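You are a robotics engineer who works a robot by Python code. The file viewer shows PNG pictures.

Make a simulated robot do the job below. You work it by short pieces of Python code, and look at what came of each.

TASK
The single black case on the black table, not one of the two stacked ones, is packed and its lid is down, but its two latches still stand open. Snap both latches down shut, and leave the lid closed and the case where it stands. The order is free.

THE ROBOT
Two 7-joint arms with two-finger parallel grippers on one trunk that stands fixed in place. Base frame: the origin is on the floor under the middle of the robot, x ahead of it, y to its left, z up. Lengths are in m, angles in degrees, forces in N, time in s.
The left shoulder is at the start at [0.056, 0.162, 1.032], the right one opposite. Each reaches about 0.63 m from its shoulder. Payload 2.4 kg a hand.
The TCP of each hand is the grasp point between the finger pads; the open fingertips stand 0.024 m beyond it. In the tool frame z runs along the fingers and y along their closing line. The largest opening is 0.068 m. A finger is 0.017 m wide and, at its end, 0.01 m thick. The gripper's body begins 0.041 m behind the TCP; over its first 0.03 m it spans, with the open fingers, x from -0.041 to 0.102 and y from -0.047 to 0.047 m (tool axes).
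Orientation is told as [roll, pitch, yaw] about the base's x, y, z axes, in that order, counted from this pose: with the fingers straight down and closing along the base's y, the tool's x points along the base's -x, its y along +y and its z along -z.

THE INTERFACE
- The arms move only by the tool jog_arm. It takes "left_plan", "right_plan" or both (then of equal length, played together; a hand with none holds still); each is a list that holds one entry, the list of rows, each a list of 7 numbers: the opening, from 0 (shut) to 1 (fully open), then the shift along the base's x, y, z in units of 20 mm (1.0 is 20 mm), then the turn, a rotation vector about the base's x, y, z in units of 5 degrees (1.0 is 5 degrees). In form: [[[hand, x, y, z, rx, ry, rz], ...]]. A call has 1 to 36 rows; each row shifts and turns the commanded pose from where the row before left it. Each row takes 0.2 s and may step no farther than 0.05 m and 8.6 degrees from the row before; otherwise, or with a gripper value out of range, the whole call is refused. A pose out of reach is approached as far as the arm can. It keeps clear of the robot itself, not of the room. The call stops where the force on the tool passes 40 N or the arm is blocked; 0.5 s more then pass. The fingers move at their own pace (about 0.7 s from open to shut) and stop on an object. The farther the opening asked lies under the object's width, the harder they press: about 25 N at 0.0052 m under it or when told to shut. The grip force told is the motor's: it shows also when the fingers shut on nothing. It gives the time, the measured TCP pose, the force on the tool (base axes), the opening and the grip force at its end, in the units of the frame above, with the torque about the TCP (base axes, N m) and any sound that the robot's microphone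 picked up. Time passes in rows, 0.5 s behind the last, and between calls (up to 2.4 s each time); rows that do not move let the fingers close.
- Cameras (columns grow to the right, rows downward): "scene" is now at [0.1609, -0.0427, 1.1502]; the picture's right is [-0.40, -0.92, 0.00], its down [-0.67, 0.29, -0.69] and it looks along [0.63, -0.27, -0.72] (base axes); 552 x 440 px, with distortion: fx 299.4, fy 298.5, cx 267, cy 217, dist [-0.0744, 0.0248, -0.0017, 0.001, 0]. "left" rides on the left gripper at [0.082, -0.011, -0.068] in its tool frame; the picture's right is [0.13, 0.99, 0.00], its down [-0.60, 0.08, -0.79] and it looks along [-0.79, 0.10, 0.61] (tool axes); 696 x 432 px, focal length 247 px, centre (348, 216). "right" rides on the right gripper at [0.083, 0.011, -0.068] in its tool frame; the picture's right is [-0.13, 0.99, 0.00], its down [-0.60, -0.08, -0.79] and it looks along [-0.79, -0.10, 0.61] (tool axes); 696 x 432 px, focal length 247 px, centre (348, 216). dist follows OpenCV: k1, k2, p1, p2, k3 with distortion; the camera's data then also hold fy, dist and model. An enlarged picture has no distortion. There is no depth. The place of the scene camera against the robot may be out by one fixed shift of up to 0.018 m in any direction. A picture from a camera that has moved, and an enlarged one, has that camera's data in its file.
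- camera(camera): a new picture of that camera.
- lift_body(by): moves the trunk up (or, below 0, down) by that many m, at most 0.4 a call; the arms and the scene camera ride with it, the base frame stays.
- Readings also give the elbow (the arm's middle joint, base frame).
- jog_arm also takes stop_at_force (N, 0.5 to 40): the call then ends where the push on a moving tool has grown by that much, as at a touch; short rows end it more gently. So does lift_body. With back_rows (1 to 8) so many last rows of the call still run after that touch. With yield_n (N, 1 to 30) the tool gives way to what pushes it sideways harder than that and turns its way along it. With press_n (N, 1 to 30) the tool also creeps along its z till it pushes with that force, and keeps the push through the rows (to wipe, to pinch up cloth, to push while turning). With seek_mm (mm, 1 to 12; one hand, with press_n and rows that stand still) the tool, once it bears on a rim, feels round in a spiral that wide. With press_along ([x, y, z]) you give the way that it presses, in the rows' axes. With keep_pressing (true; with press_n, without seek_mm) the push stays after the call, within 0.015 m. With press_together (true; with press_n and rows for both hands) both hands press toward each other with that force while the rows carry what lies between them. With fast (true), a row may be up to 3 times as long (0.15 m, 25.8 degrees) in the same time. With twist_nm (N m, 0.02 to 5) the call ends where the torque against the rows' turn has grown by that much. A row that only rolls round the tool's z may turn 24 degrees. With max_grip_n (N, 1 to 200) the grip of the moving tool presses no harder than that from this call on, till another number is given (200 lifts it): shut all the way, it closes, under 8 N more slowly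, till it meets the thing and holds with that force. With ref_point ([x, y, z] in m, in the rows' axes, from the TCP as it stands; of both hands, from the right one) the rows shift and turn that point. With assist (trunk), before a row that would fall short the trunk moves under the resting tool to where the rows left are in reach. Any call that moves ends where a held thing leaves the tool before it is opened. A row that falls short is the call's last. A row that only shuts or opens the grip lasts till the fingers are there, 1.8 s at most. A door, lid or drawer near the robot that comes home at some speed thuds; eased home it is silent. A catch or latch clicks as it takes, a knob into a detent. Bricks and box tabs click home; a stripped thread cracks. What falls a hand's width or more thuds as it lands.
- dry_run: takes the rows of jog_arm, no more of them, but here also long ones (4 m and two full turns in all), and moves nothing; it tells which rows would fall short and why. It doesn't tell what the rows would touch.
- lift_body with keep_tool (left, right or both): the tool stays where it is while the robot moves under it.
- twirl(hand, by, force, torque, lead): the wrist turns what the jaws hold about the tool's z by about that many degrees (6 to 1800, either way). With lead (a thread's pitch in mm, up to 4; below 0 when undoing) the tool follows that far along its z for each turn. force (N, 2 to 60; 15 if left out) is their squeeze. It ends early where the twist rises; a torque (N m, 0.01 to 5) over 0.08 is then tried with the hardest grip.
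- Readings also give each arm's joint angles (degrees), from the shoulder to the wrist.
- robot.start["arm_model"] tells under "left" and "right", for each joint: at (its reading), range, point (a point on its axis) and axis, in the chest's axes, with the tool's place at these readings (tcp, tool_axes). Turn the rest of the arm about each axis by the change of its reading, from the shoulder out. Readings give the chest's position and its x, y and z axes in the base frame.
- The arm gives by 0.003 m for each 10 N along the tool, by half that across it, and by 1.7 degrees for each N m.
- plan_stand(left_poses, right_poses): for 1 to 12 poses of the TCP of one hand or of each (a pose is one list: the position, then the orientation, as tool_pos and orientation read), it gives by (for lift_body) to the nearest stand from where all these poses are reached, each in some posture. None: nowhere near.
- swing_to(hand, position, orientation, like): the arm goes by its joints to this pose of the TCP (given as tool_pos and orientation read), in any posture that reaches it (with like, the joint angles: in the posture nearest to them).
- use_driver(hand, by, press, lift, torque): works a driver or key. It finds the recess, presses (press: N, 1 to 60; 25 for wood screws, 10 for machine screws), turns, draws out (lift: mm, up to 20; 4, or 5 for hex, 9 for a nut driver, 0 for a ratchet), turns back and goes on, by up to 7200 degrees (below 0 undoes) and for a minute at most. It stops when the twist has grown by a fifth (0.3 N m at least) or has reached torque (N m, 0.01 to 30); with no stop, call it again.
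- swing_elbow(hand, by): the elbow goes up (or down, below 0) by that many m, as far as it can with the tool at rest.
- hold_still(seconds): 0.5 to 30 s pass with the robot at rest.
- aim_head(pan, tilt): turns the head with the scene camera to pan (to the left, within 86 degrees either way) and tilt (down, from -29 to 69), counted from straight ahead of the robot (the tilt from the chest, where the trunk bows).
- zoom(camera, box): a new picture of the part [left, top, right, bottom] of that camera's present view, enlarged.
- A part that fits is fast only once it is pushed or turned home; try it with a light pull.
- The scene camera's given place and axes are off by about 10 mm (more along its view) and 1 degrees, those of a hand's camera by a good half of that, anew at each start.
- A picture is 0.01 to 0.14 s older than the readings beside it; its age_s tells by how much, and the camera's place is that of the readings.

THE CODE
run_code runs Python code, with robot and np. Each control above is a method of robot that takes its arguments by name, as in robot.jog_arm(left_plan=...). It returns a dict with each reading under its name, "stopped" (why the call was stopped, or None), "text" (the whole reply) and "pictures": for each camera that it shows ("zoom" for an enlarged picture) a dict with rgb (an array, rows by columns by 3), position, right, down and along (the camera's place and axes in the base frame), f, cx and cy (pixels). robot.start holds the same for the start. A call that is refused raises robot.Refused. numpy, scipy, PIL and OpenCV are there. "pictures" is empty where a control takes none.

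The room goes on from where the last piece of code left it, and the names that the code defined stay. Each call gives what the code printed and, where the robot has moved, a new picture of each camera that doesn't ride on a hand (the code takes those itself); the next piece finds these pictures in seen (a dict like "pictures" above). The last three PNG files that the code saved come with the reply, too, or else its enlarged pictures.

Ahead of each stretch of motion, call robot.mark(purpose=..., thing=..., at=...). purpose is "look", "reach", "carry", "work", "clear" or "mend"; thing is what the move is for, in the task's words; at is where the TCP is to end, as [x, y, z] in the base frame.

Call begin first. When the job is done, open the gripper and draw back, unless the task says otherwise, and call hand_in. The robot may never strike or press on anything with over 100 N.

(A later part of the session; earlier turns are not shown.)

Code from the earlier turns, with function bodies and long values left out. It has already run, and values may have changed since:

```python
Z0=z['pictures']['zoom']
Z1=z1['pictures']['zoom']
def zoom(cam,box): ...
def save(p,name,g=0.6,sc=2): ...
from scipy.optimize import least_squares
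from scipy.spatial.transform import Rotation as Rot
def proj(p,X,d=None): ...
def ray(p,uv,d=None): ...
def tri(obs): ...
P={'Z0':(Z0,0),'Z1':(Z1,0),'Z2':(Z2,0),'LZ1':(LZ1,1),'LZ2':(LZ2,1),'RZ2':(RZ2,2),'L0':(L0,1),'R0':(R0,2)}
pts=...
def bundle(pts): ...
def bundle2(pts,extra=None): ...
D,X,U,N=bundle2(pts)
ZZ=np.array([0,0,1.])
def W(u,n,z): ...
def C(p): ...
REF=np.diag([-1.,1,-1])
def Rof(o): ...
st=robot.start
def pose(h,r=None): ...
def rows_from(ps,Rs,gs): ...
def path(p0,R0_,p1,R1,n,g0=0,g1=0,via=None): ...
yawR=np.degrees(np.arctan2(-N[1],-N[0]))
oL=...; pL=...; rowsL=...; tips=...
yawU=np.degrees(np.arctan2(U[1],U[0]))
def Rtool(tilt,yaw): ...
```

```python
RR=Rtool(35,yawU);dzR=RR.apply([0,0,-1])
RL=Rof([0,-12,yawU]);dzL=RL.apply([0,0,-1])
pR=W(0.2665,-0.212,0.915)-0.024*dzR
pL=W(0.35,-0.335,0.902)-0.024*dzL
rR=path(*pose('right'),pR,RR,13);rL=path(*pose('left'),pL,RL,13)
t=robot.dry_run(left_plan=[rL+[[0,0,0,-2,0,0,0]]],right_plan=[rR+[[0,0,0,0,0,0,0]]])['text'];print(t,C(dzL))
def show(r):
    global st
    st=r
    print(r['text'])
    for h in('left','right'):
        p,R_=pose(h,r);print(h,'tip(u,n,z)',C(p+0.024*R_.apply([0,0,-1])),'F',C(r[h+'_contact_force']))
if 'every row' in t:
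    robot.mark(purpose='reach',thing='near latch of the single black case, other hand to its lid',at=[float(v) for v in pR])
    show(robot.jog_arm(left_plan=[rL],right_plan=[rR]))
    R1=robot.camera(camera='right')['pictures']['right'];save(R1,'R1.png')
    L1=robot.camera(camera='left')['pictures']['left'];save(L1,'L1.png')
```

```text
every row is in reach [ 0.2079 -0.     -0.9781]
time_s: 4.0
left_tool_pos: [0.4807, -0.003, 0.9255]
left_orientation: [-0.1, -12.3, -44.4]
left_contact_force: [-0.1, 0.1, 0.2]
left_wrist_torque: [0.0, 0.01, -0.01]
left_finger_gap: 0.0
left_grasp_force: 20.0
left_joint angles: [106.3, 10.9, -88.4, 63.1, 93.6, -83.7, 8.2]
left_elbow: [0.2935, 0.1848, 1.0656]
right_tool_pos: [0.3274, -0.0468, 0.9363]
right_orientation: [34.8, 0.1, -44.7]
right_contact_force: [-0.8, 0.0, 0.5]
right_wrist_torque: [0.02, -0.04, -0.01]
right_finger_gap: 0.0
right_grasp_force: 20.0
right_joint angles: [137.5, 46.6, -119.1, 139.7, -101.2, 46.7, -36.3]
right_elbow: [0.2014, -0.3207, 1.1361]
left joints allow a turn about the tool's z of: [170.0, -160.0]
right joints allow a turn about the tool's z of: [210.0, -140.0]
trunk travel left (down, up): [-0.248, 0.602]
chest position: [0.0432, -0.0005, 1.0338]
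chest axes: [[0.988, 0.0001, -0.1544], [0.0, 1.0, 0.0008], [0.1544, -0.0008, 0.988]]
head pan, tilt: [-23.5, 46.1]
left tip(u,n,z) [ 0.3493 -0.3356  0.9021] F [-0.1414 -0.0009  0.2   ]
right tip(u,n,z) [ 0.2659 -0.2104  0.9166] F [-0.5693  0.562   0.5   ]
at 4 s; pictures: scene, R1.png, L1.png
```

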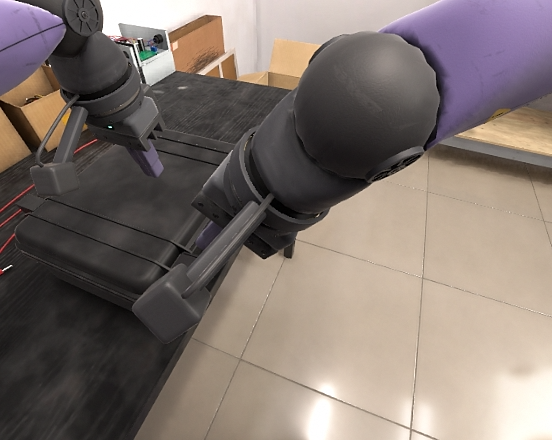

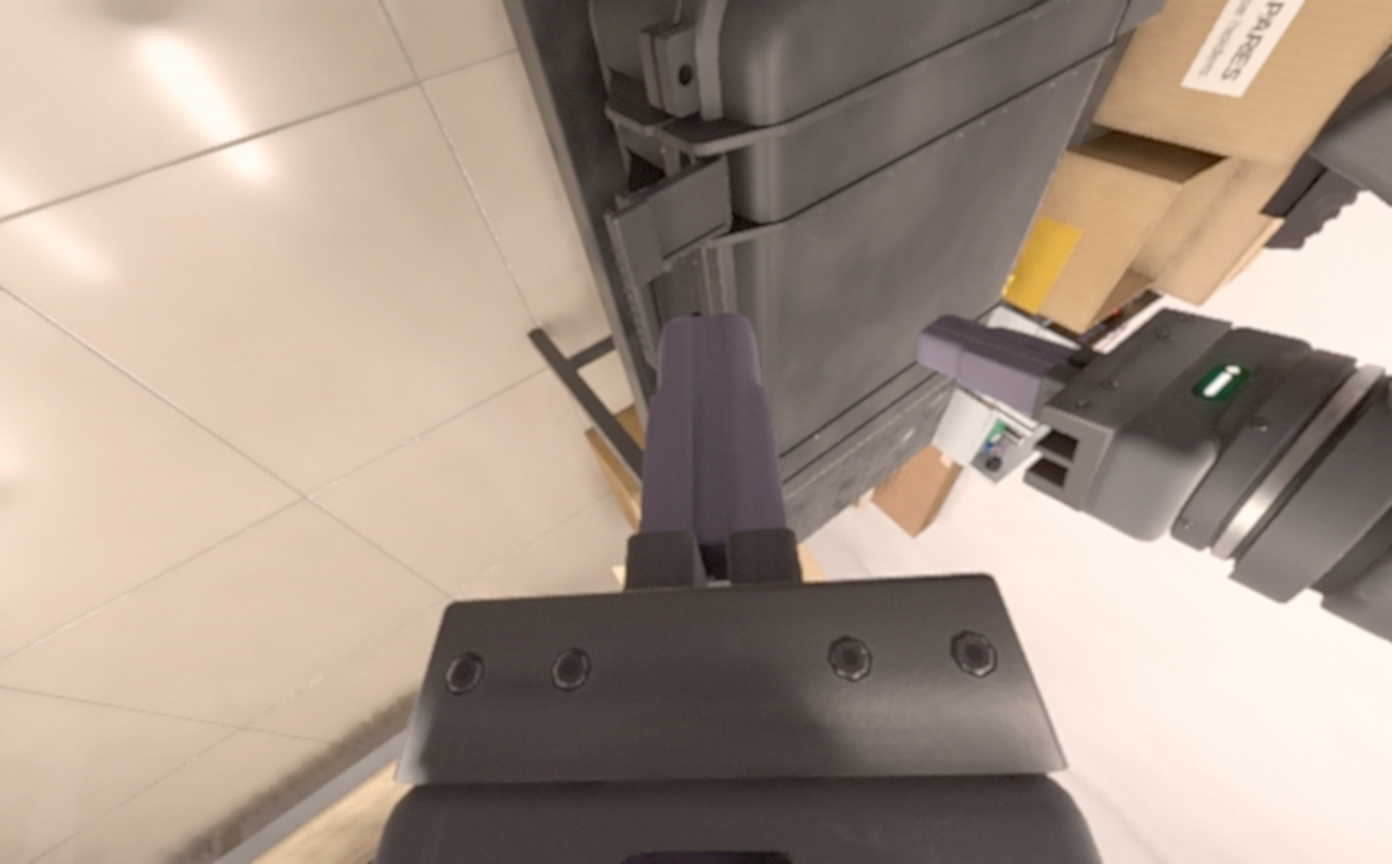

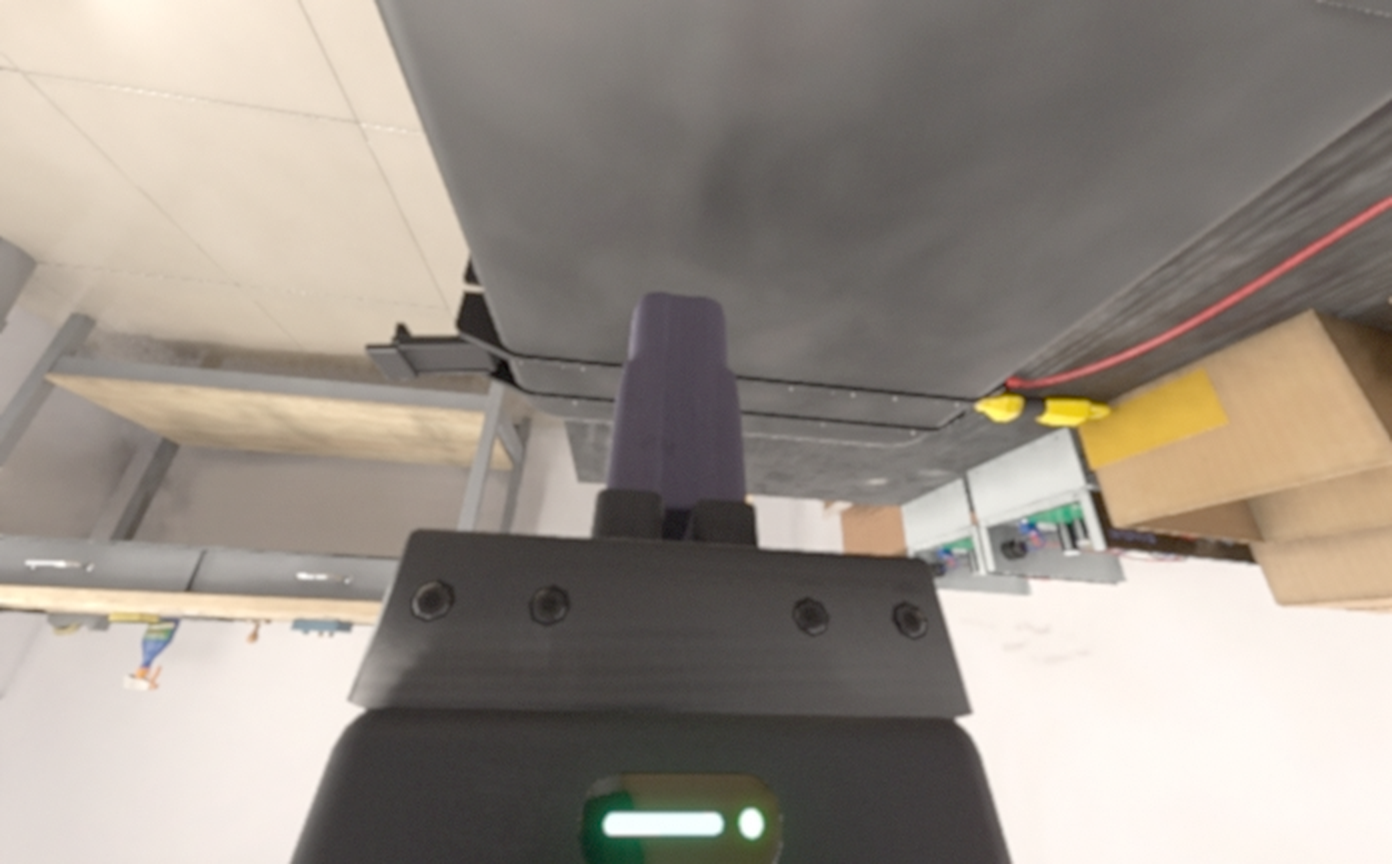

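```python
RZa=zoom('right',[270,20,431,120]);save(RZa,'RZa.png')
RZb=zoom('right',[270,90,431,190]);save(RZb,'RZb.png')
LZb=zoom('left',[165,130,281,202]);save(LZb,'LZb.png')
for nm,p,ci in(('RZa',RZa,2),('RZb',RZb,2),('LZb',LZb,1)):
    print(nm,{k:np.round(2*proj(p,x,D[ci])).tolist() for k,x in X.items() if k[0]==('1' if ci==2 else '2')})
```

```text
RZa {'1railF': [773.0, 946.0], '1railN': [746.0, 688.0], '1padF': [499.0, 1124.0], '1kinkF': [1021.0, 935.0], '1kinkN': [1017.0, 547.0], '1post': [557.0, 1065.0]}
RZb {'1railF': [773.0, 341.0], '1railN': [746.0, 83.0], '1padF': [499.0, 519.0], '1kinkF': [1021.0, 331.0], '1kinkN': [1017.0, -58.0], '1post': [557.0, 460.0]}
LZb {'2tipN': [125.0, 649.0], '2tipF': [276.0, 811.0], '2padN': [317.0, 653.0], '2padF': [453.0, 813.0], '2railN': [789.0, 635.0], '2railF': [871.0, 783.0], '2kinkN': [1026.0, 720.0], '2post': [740.0, -165.0], '2bribN': [717.0, 246.0], '2bribNlow': [793.0, -50.0], '2bribFlow': [904.0, 225.0]}
at 4 s; pictures: RZa.png, RZb.png, LZb.png
```

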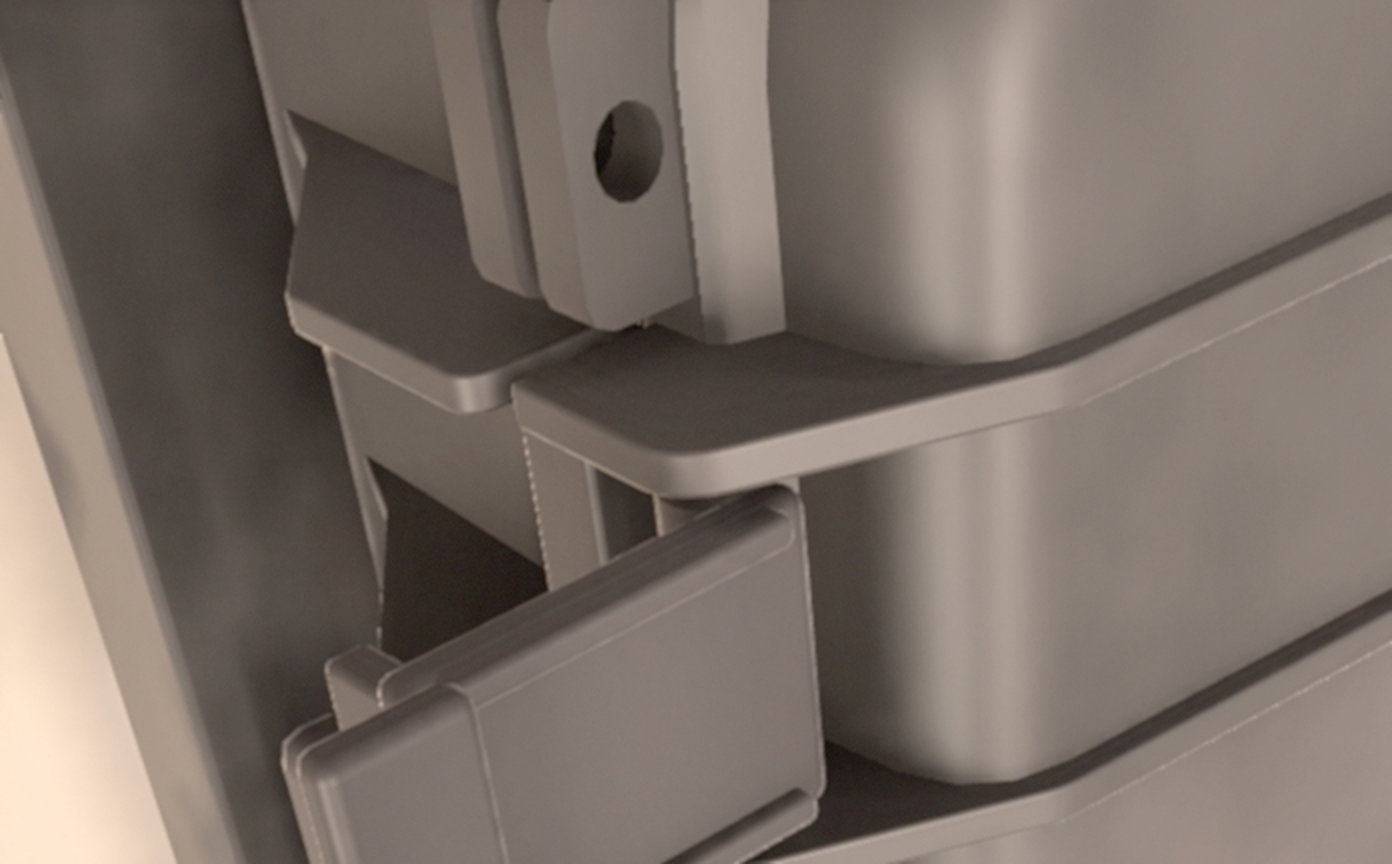

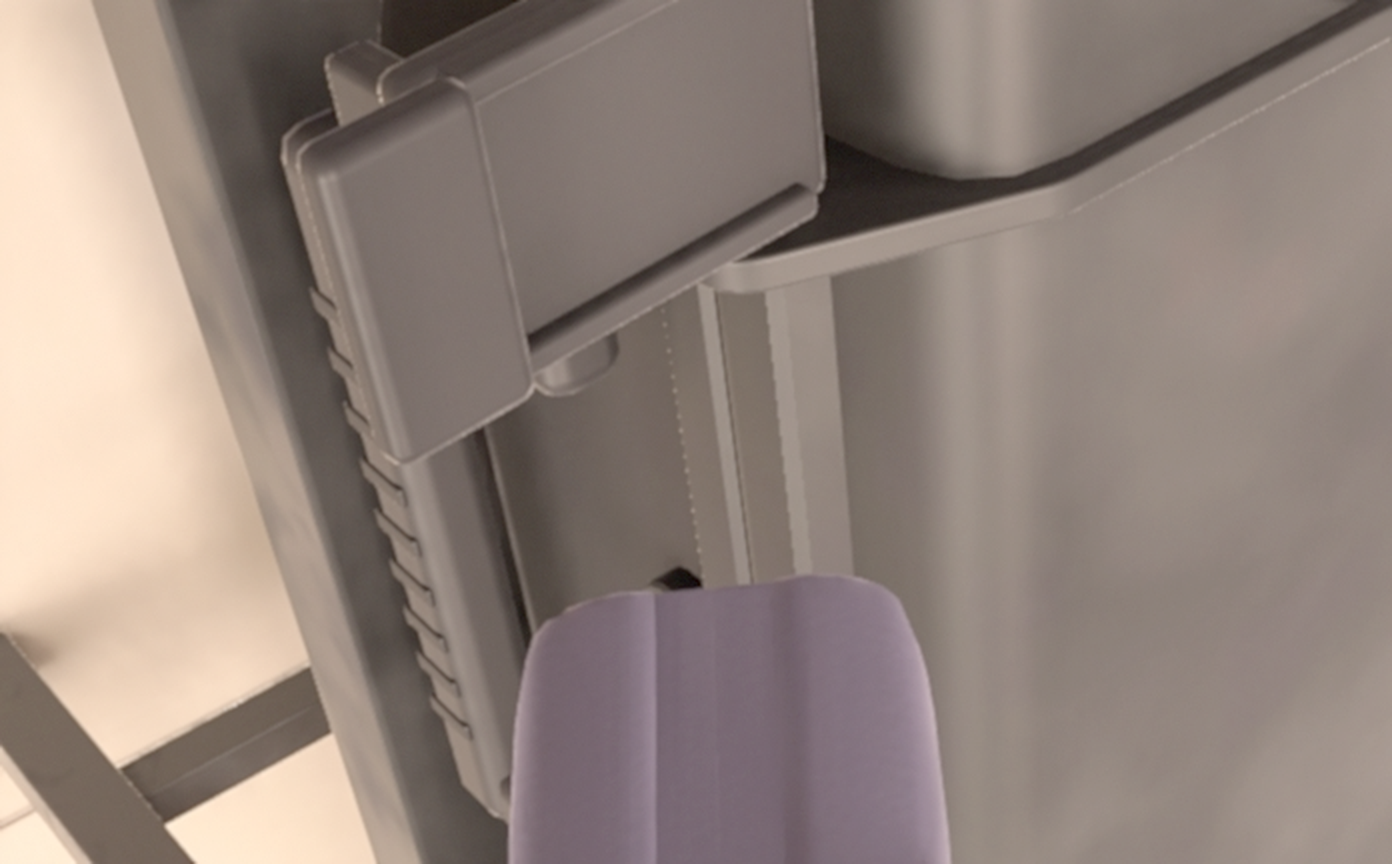

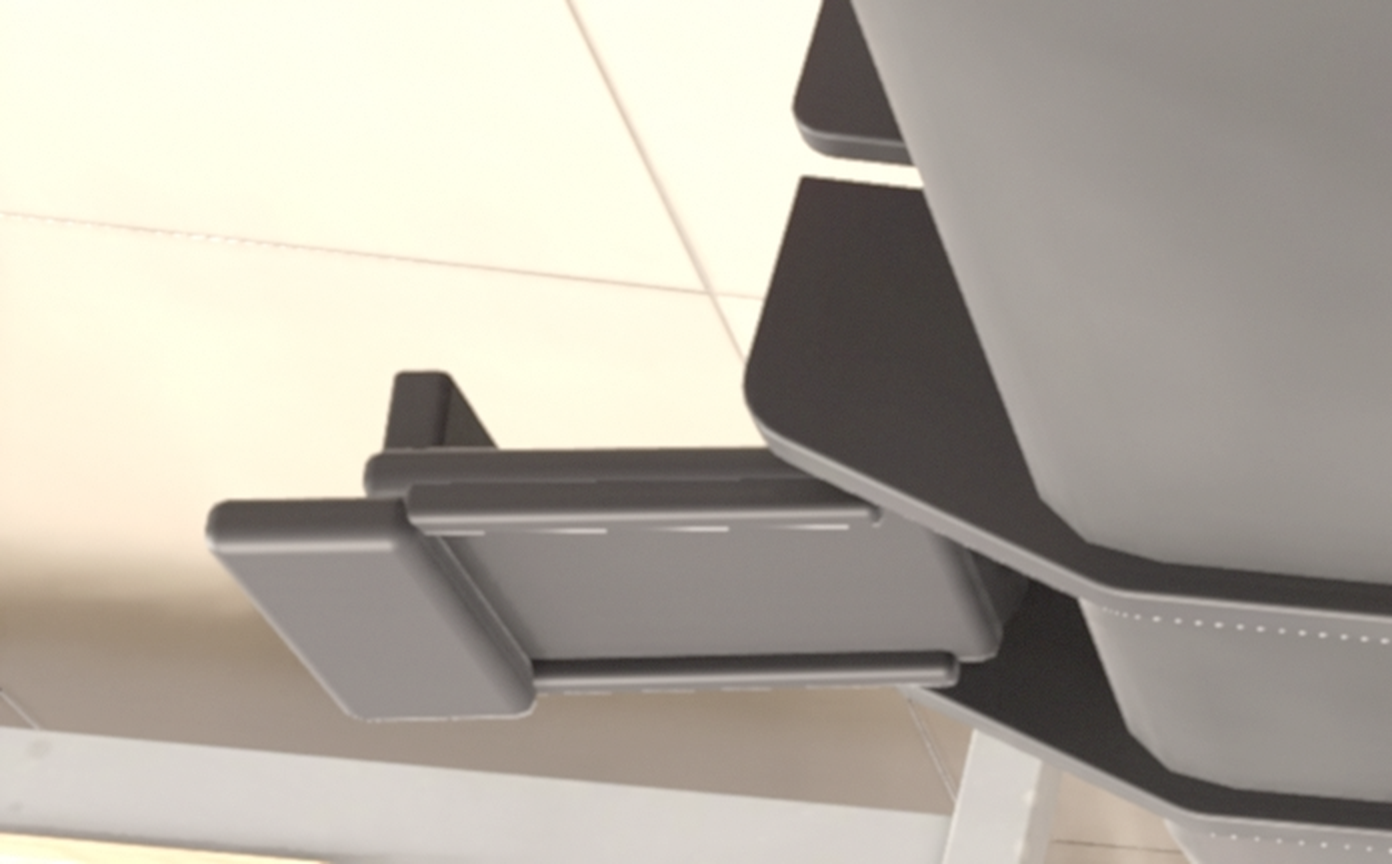

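```python
S1=seen['scene']
P.update({'RZa':(RZa,2),'RZb':(RZb,2),'LZb':(LZb,1),'R1':(R1,2),'L1':(L1,1)})
for k,v in {'2tipN':(218,547),'2tipF':(356,715),'2padN':(402,547),'2padF':(528,712),'2railN':(878,520),'2railF':(953,680),'2kinkN':(1110,598),'2bribN':(808,132)}.items(): pts[k]['LZb']=v
for k,v in {'1railF':(815,812),'1railN':(790,530),'1kinkF':(1062,805),'1kinkN':(1066,386)}.items(): pts[k]['RZa']=v
pts['1padF']['RZb']=(530,392)
pts['1tipN']={'Z1':(618,575),'RZb':(328,178)}
pts['1tipF']={'Z1':(724,395),'RZb':(402,457)}
pts['1padN']={'Z1':(513,538),'RZb':(470,100)}
pts['1hole']={'Z1':(187,703),'RZa':(629,151)}
pts['1bribN']={'Z1':(376,668),'RZa':(462,392)}
pts['1bribNlow']={'Z1':(430,785),'RZa':(292,312)}
D,X,U2,N2=bundle2(pts)
print({k:C(v).round(4).tolist() for k,v in X.items()})
for h,p,ci in(('right',RZb,2),('left',L1,1),('left',R1,2)):
    q,R_=pose(h);M=R_.as_matrix()@REF
    print(h,[np.round(2*proj(p,q+M@np.array([0.007,y,0.024]),D[ci])).tolist() for y in(-0.01,0,0.01)])
```

```text
code6:22: RuntimeWarning: invalid value encountered in sqrt
  C=np.linalg.inv(s.jac.T@s.jac);sd=np.sqrt(np.diag(C))
[[-0.0144  0.0103 -0.0053  0.0262  0.0169 -0.0031]
 [ 0.0019  0.0073 -0.004   0.0149 -0.0158 -0.0031]
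 [ 0.0005  0.0021 -0.0015 -0.0025 -0.0007 -0.006 ]] 127.34062387273968 -44.35355505887064 0.3093821351569002 [0.0011 0.0015 0.0023]
2tipN [ 0.4581 -0.1459  0.8766] u,n [ 0.4295 -0.2159] [[-0.3, -1.1], [-0.2, 0.4], [0.1, 2.6], [-0.7, -2.0]]
2tipF [ 0.4736 -0.1611  0.8767] u,n [ 0.4513 -0.2159] [[-0.2, 0.2], [-0.5, 1.4], [0.2, 0.8], [-0.4, -1.8]]
2padN [ 0.4658 -0.1373  0.8758] u,n [ 0.429  -0.2275] [[-0.7, -0.8], [-0.9, 0.2], [0.1, -0.6], [0.4, -0.6]]
2padF [ 0.4816 -0.1525  0.8757] u,n [ 0.451  -0.2276] [[0.7, -0.4], [-0.6, -0.2], [0.9, -0.2], [0.4, -0.0]]
2railN [ 0.4868 -0.1179  0.8698] u,n [ 0.4305 -0.256 ] [[0.2, 0.4], [0.7, -0.9], [0.1, 1.3]]
2railF [ 0.5016 -0.1322  0.8699] u,n [ 0.4511 -0.2561] [[-0.3, -0.4], [0.4, -1.6], [-0.9, 1.0], [-0.7, -0.2]]
2kinkN [ 0.4955 -0.1015  0.8776] u,n [ 0.4253 -0.2738] [[-0.8, 1.6], [0.2, -1.4], [-0.6, -3.2], [1.4, 2.7]]
2post [ 0.4627 -0.0974  0.8299] u,n [ 0.3989 -0.2538] [[1.8, 0.6], [-0.1, 0.7], [0.9, 0.1]]
2bribN [ 0.4767 -0.1205  0.8419] u,n [ 0.4251 -0.2471] [[-0.4, 2.3], [0.5, -0.5], [-0.6, 0.1], [-0.1, 1.3]]
2bribNlow [ 0.4764 -0.1208  0.8149] u,n [ 0.425  -0.2467] [[0.9, -0.0], [0.9, 0.6], [-0.5, -0.7]]
2bribFlow [ 0.4984 -0.1423  0.8147] u,n [ 0.4559 -0.2467] [[0.4, -0.8], [-0.1, 0.9], [0.3, -2.3]]
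1railF [ 0.3759 -0.0109  0.87  ] u,n [ 0.2764 -0.255 ] [[0.1, -1.0], [0.6, 0.2], [-0.7, -0.3]]
1railN [0.3608 0.0042 0.8699] u,n [ 0.2551 -0.2552] [[-0.4, -0.5], [2.7, -0.4], [-0.2, 1.4]]
1padF [ 0.356  -0.0318  0.8727] u,n [ 0.2768 -0.2261] [[0.5, 0.3], [-2.7, 0.2], [0.9, -3.6]]
1kinkF [ 0.3935 -0.0006  0.8772] u,n [ 0.2818 -0.2746] [[0.3, 0.0], [-0.5, -0.2], [0.4, -0.2]]
1kinkN [0.3712 0.0215 0.877 ] u,n [ 0.2504 -0.2748] [[-2.2, 0.6], [-0.4, -0.5], [0.1, 1.0]]
1post [ 0.3966 -0.0329  0.83  ] u,n [ 0.3066 -0.2538] [[1.1, 3.2], [0.0, 0.9], [3.0, 1.5]]
wiretip [0.5408 0.2579 0.7644] u,n [ 0.2064 -0.5625] [[0.3, -0.1], [1.1, 0.0]]
backkink1F [0.5325 0.1409 0.8768] u,n [ 0.2823 -0.4731] [[0.2, 0.3], [-0.4, -0.5], [3.3, 2.5]]
1tipN [ 0.3327 -0.0249  0.8726] u,n [ 0.2553 -0.2147] [[-0.7, -1.5], [-0.9, -0.2]]
1tipF [ 0.3475 -0.0402  0.8735] u,n [ 0.2766 -0.2142] [[0.2, 0.3], [0.2, 0.0]]
1padN [ 0.3421 -0.0165  0.8701] u,n [ 0.2561 -0.2274] [[-0.2, -0.2], [-0.2, 0.0]]
1hole [-460789.5694 -133276.5906  687620.7559] u,n [-236311.2662  417428.6315] [[-69.5, 0.1], [-9.9, 2.7]]
1bribN [-314674.8514  -42266.5143  490512.0367] u,n [-195457.1395  250206.3687] [[0.3, -3.9], [-1.2, -15.3]]
1bribNlow [-384989.2097  -52143.0092  656228.9732] u,n [-238830.1913  306424.0929] [[0.7, 1.3], [35.8, 0.3]]
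{'2tipN': [0.4285, -0.218, 0.8766], '2tipF': [0.4502, -0.2181, 0.8767], '2padN': [0.4279, -0.2295, 0.8758], '2padF': [0.4499, -0.2298, 0.8757], '2railN': [0.4292, -0.2581, 0.8698], '2railF': [0.4498, -0.2583, 0.8699], '2kinkN': [0.424, -0.2759, 0.8776], '2post': [0.3977, -0.2558, 0.8299], '2bribN': [0.4239, -0.2492, 0.8419], '2bribNlow': [0.4238, -0.2487, 0.8149], '2bribFlow': [0.4547, -0.2489, 0.8147], '1railF': [0.2752, -0.2563, 0.87], '1railN': [0.2538, -0.2565, 0.8699], '1padF': [0.2757, -0.2274, 0.8727], '1kinkF': [0.2804, -0.276, 0.8772], '1kinkN': [0.2491, -0.2761, 0.877], '1post': [0.3054, -0.2552, 0.83], 'wiretip': [0.2037, -0.5635, 0.7644], 'backkink1F': [0.28, -0.4744, 0.8768], '1tipN': [0.2542, -0.216, 0.8726], '1tipF': [0.2755, -0.2155, 0.8735], '1padN': [0.255, -0.2286, 0.8701], '1hole': [-234281.1205, 418571.4198, 687620.7559], '1bribN': [-194239.6372, 251152.7099, 490512.0367], '1bribNlow': [-237339.1404, 307580.4243, 656228.9732]}
right [[465.0, 604.0], [642.0, 585.0], [822.0, 565.0]]
left [[648.0, 280.0], [689.0, 285.0], [729.0, 289.0]]
left [[903.0, 328.0], [918.0, 318.0], [933.0, 308.0]]
at 4 s; pictures: none, as the robot has not moved
```

```python
for k in('1hole','1bribN','1bribNlow','1padN'): pts.pop(k,None)
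def toolpt(h,v,r=None):
    q,R_=pose(h,r);return q+(R_.as_matrix()@REF)@np.array(v)
RZc=zoom('right',[430,130,546,202]);save(RZc,'RZc.png')
SZc=zoom('scene',[90,110,190,190]);save(SZc,'SZc.png')
LZc=zoom('left',[282,120,398,192]);save(LZc,'LZc.png')
st1=st
```

```text
at 4 s; pictures: RZc.png, SZc.png, LZc.png
```

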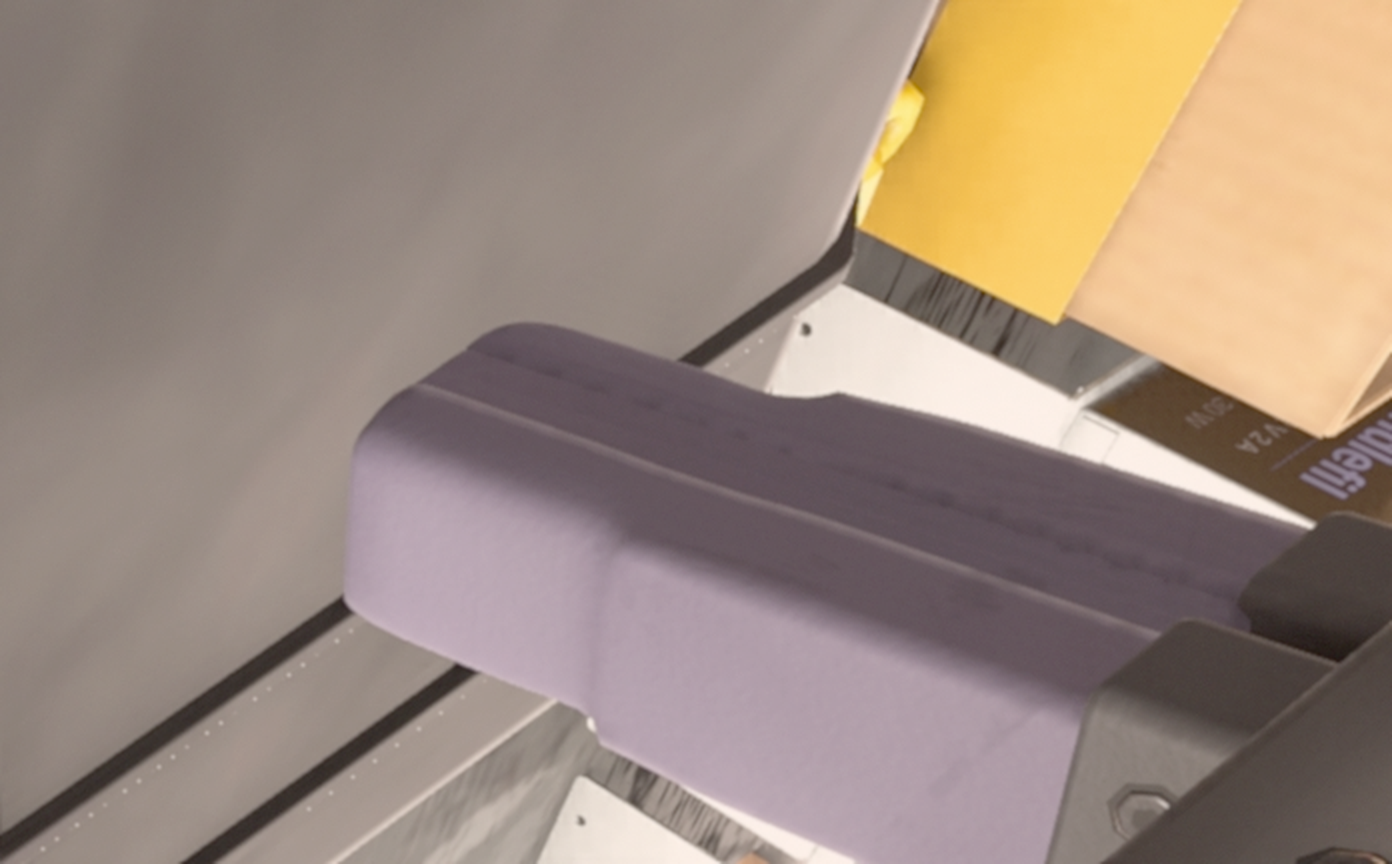

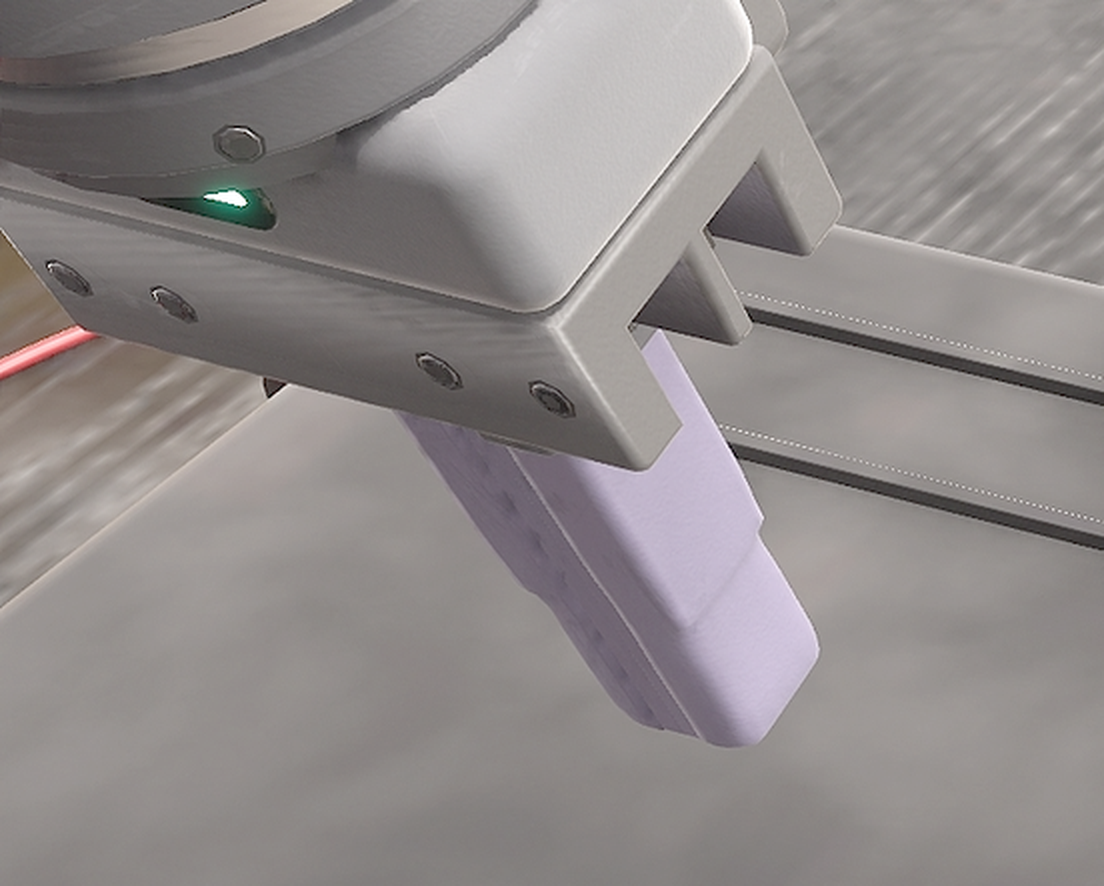

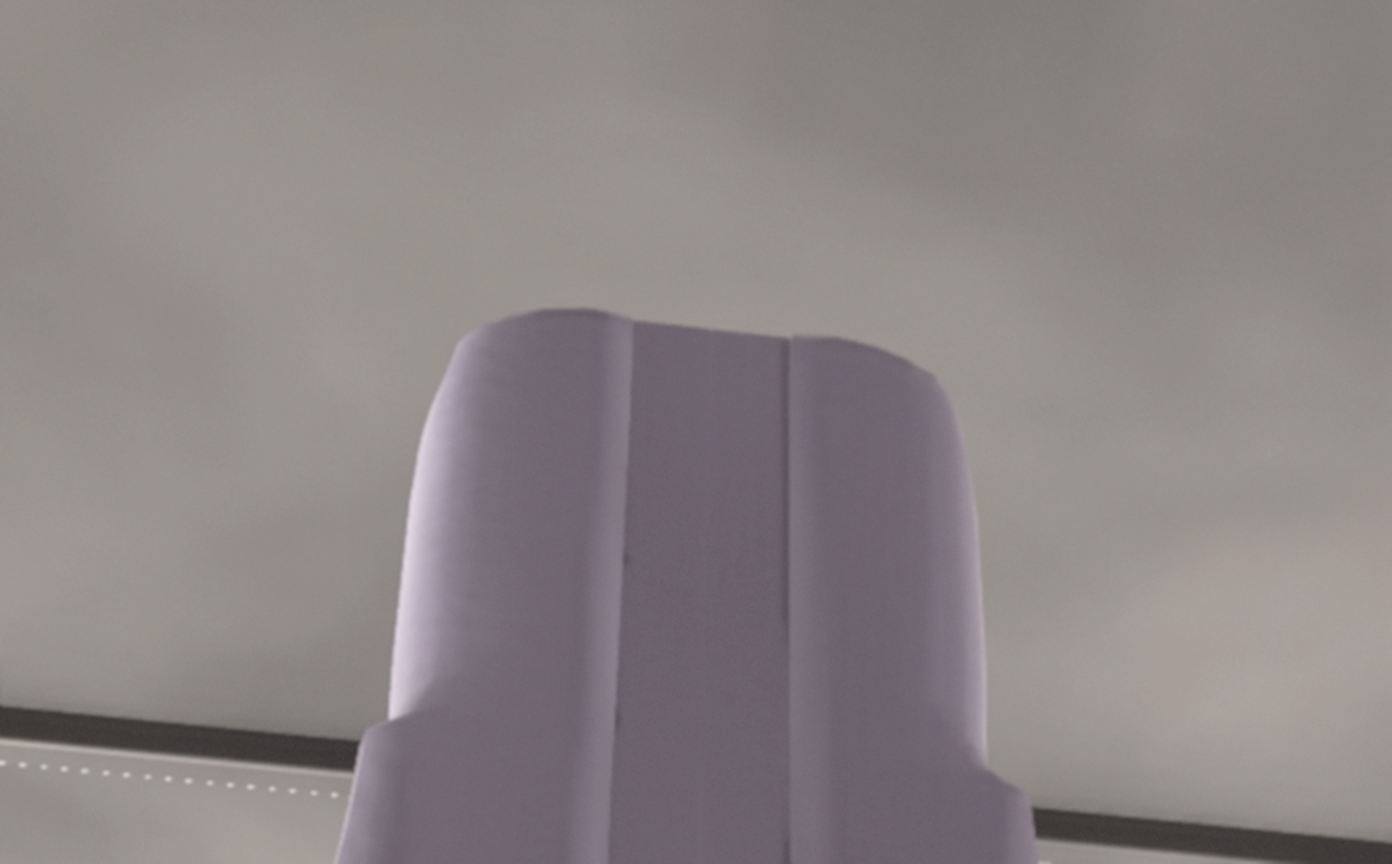

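```python
P.update({'RZc':(RZc,2),'SZc':(SZc,0),'LZc':(LZc,1)})
known=[('left','RZc',(441,367)),('left','SZc',(683,735)),('left','LZc',(711,329)),('right','RZb',(722,586))]
def bundle3(pts,lidz=None):
    names=list(pts)
    X0=np.array([X[n] if n in X else tri([ray(P[k][0],np.array(uv)/2,D[P[k][1]]) for k,uv in pts[n].items()]) for n in names])
    def res(x):
        D=x[:18].reshape(3,6);yaw=x[18];tp=x[19:21];X=dict(zip(names,x[21:].reshape(-1,3)));r=[]
        u=np.array([np.cos(yaw),np.sin(yaw),0]);n_=np.array([np.sin(yaw),-np.cos(yaw),0]);zz=np.array([0,0,1.])
        for n,Xi in X.items():
            for k,uv in pts[n].items():
                p,ci=P[k]
                r+=list((proj(p,Xi,D[ci])-np.array(uv)/2)/(2 if p['f']>800 else 1.5))
        for h,k,uv in known:
            p,ci=P[k];r+=list((proj(p,toolpt(h,[tp[0],0,tp[1]],st1),D[ci])-np.array(uv)/2)/2.5)
        r+=[(tp[0]-0.007)/0.001,(tp[1]-0.0235)/0.001]
        for ci,(sp,sa) in enumerate([(0.010,0.015),(0.005,0.009),(0.005,0.009)]):
            r+=list(D[ci,:3]/sp)+list(D[ci,3:]/sa)
        def eq(a,b,ax,s=0.0005): r.append((X[a]-X[b])@ax/s)
        for a,b in [('1tipN','1tipF'),('2tipN','2tipF'),('2padN','2padF'),('2railN','2railF'),('1railN','1railF'),('1railN','2railF'),('1kinkN','1kinkF'),('1kinkF','2kinkN'),('1post','2post'),('2bribNlow','2bribFlow')]:
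            eq(a,b,zz);eq(a,b,n_)
        eq('backkink1F','1kinkF',zz,0.001);eq('backkink1F','1kinkF',u,0.001)
        eq('2bribN','2bribNlow',u);eq('2kinkN','2bribN',u)
        if lidz: r.append((X['2kinkN'][2]-0.0025-lidz)/0.001)
        return np.array(r)
    s=least_squares(res,np.r_[D.ravel(),-0.78,0.007,0.0235,X0.ravel()])
    D_=s.x[:18].reshape(3,6);yaw=s.x[18];X_=dict(zip(names,s.x[21:].reshape(-1,3)))
    u=np.array([np.cos(yaw),np.sin(yaw),0]);n_=np.array([np.sin(yaw),-np.cos(yaw),0])
    sd=np.sqrt(np.diag(np.linalg.inv(s.jac.T@s.jac)))
    print(D_,s.cost,np.degrees(yaw),np.degrees(sd[18]),s.x[19:21],sd[21:24])
    for n in names: print(n,np.array([X_[n]@u,X_[n]@n_,X_[n][2]]),[np.round(proj(P[k][0],X_[n],D_[P[k][1]])-np.array(uv)/2,1).tolist() for k,uv in pts[n].items()])
    for h,k,uv in known:
        p,ci=P[k];print(k,proj(p,toolpt(h,[s.x[19],0,s.x[20]],st1),D_[ci])-np.array(uv)/2)
    return D_,X_,u,n_
D,X,U2,N2=bundle3(pts)
```

```text
[[-0.0196  0.0138 -0.0018  0.024  -0.0029  0.0027]
 [ 0.0054  0.0023  0.0022  0.0135  0.0005  0.0069]
 [-0.0039 -0.0001  0.0055 -0.0081 -0.0011 -0.0069]] 37.33522152865973 -44.590359181565944 0.21348724009647688 [0.0076 0.0247] [0.0008 0.0006 0.0009]
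2tipN [ 0.4331 -0.2162  0.8697] [[0.4, -1.2], [-0.8, 1.1], [1.0, 2.6], [-1.0, -2.3]]
2tipF [ 0.455  -0.2161  0.8699] [[0.3, 0.4], [-0.5, 1.5], [0.4, 1.4], [-0.4, -2.0]]
2padN [ 0.4327 -0.2279  0.8688] [[-0.2, -0.9], [-1.1, 1.0], [0.5, -0.3], [0.3, -1.2]]
2padF [ 0.4548 -0.228   0.8687] [[0.9, -0.1], [-0.4, -0.2], [0.8, 0.6], [0.2, -0.4]]
2railN [ 0.4343 -0.2567  0.8622] [[0.3, 0.3], [1.0, -0.3], [-0.5, 1.0]]
2railF [ 0.455  -0.2567  0.8625] [[-0.3, -0.0], [0.9, -1.9], [-1.9, 2.0], [-1.4, -0.8]]
2kinkN [ 0.429  -0.275   0.8698] [[-1.2, 1.5], [1.1, -0.5], [-0.9, -2.3], [1.1, 1.3]]
2post [ 0.4023 -0.254   0.8222] [[1.0, 0.4], [0.6, 0.7], [-0.1, -0.5]]
2bribN [ 0.4287 -0.2474  0.8344] [[-1.2, 2.4], [1.5, -0.7], [-1.6, 0.0], [-0.6, 2.0]]
2bribNlow [ 0.4284 -0.2463  0.8082] [[-0.1, -1.3], [0.6, 0.2], [-1.2, -0.7]]
2bribFlow [ 0.4594 -0.2463  0.8082] [[-1.0, -1.7], [0.2, -0.0], [-0.9, -1.8]]
1railF [ 0.278  -0.2558  0.8623] [[-0.2, -0.6], [0.9, 0.1], [-0.6, 0.3]]
1railN [ 0.2566 -0.256   0.8622] [[-0.2, -0.8], [2.1, -0.4], [0.3, 1.2]]
1padF [ 0.2784 -0.2269  0.8653] [[0.6, 0.5], [-2.9, 0.6], [1.2, -2.9]]
1kinkF [ 0.2834 -0.2755  0.8693] [[0.1, 0.5], [-0.7, -0.5], [0.4, 0.6]]
1kinkN [ 0.2519 -0.2757  0.8692] [[-1.7, 0.4], [-1.4, -0.6], [0.3, 0.4]]
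1post [ 0.3092 -0.254   0.8221] [[1.2, 2.1], [-0.8, 1.6], [3.1, 0.9]]
wiretip [ 0.2106 -0.5654  0.7489] [[0.3, -0.2], [0.9, 0.0]]
backkink1F [ 0.2841 -0.4718  0.8684] [[0.3, -0.5], [-1.0, -0.9], [3.0, 1.0]]
1tipN [ 0.2563 -0.215   0.8663] [[0.0, -1.6], [-0.9, -0.7]]
1tipF [ 0.278  -0.2149  0.8662] [[0.0, 0.7], [0.5, 0.3]]
RZc [-0.3042 -2.7555]
SZc [ 1.0718 -0.4118]
LZc [2.5038 0.88  ]
RZb [-0.4247  1.4637]
at 4 s; pictures: none, as the robot has not moved
```

```python
U,N=U2,N2
pl,_=pose('left')
robot.mark(purpose='work',thing='lid of the single black case, held down to steady it',at=[float(pl[0]),float(pl[1]),0.891])
r=robot.jog_arm(left_plan=[[[0,0,0,-0.25,0,0,0]]*6+[[0,0,0,-0.125,0,0,0]]*6],stop_at_force=4)
show(r)
if r['stopped']:
    show(robot.jog_arm(left_plan=[[[0,0,0,0,0,0,0]]*3],press_n=20,press_along=[0,0,-1],keep_pressing=True))
LZd=zoom('left',[165,130,326,230]);save(LZd,'LZd.png')
RZd=zoom('right',[270,20,431,120]);save(RZd,'RZd.png')
```

```text
time_s: 6.2
left_tool_pos: [0.4774, -0.0038, 0.8956]
left_orientation: [-0.1, -12.3, -44.4]
left_contact_force: [0.0, -0.4, 0.3]
left_wrist_torque: [-0.01, 0.03, -0.02]
left_finger_gap: 0.0
left_grasp_force: 19.3
left_joint angles: [102.5, 11.6, -89.4, 65.2, 90.9, -80.6, 9.4]
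left_elbow: [0.293, 0.1844, 1.0501]
right_tool_pos: [0.3269, -0.0468, 0.9368]
right_orientation: [34.9, 0.0, -44.6]
right_contact_force: [0.4, 0.5, -0.1]
right_wrist_torque: [-0.04, 0.01, 0.03]
right_finger_gap: 0.0
right_grasp_force: 19.2
right_joint angles: [137.6, 46.6, -119.0, 139.8, -101.1, 46.8, -36.3]
right_elbow: [0.2014, -0.3207, 1.1361]
left joints allow a turn about the tool's z of: [180.0, -160.0]
trunk travel left (down, up): [-0.247, 0.602]
chest position: [0.0433, -0.0006, 1.0338]
chest axes: [[0.988, 0.0001, -0.1544], [0.0, 1.0, 0.0008], [0.1544, -0.0008, 0.988]]
head pan, tilt: [-23.5, 46.1]
stopped in row 9 (left hand): the force on the tool changed by as much as was asked; the commanded pose now lies on the row's line, as far along as the tool got
left tip(u,n,z) [ 0.3478 -0.3324  0.8722] F [0.2808 0.2849 0.3   ]
right tip(u,n,z) [ 0.2657 -0.2099  0.9171] F [-0.0662 -0.6369 -0.1   ]
time_s: 7.0
left_tool_pos: [0.4777, -0.004, 0.8954]
left_orientation: [0.0, -12.7, -44.5]
left_contact_force: [2.2, -0.1, 23.1]
left_mean force: [1.77, 0.35, 15.71]
left_still pressing with: 20
left_wrist_torque: [0.06, -0.02, 0.01]
left_finger_gap: 0.0
left_grasp_force: 19.8
left_joint angles: [102.2, 11.3, -89.2, 64.4, 90.5, -80.2, 8.8]
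left_elbow: [0.2974, 0.1829, 1.0463]
right_tool_pos: [0.3254, -0.0461, 0.936]
right_orientation: [34.8, -0.1, -44.7]
right_contact_force: [-0.4, 0.1, 0.8]
right_mean force: [0.25, 0.06, -0.08]
right_wrist_torque: [-0.01, 0.02, 0.0]
right_finger_gap: 0.0
right_grasp_force: 19.8
right_joint angles: [137.3, 46.5, -119.2, 139.4, -101.1, 46.6, -36.6]
right_elbow: [0.209, -0.3199, 1.1368]
left joints allow a turn about the tool's z of: [180.0, -160.0]
trunk travel left (down, up): [-0.247, 0.602]
chest position: [0.0398, -0.0009, 1.0348]
chest axes: [[0.9884, 0.0001, -0.1519], [0.0, 1.0, 0.0008], [0.1519, -0.0008, 0.9884]]
head pan, tilt: [-23.5, 46.1]
left tip(u,n,z) [ 0.3483 -0.3325  0.872 ] F [ 1.6369 -1.4733 23.1   ]
right tip(u,n,z) [ 0.2642 -0.2093  0.9163] F [-0.3551  0.2096  0.8   ]
at 7 s; pictures: scene, LZd.png, RZd.png
```

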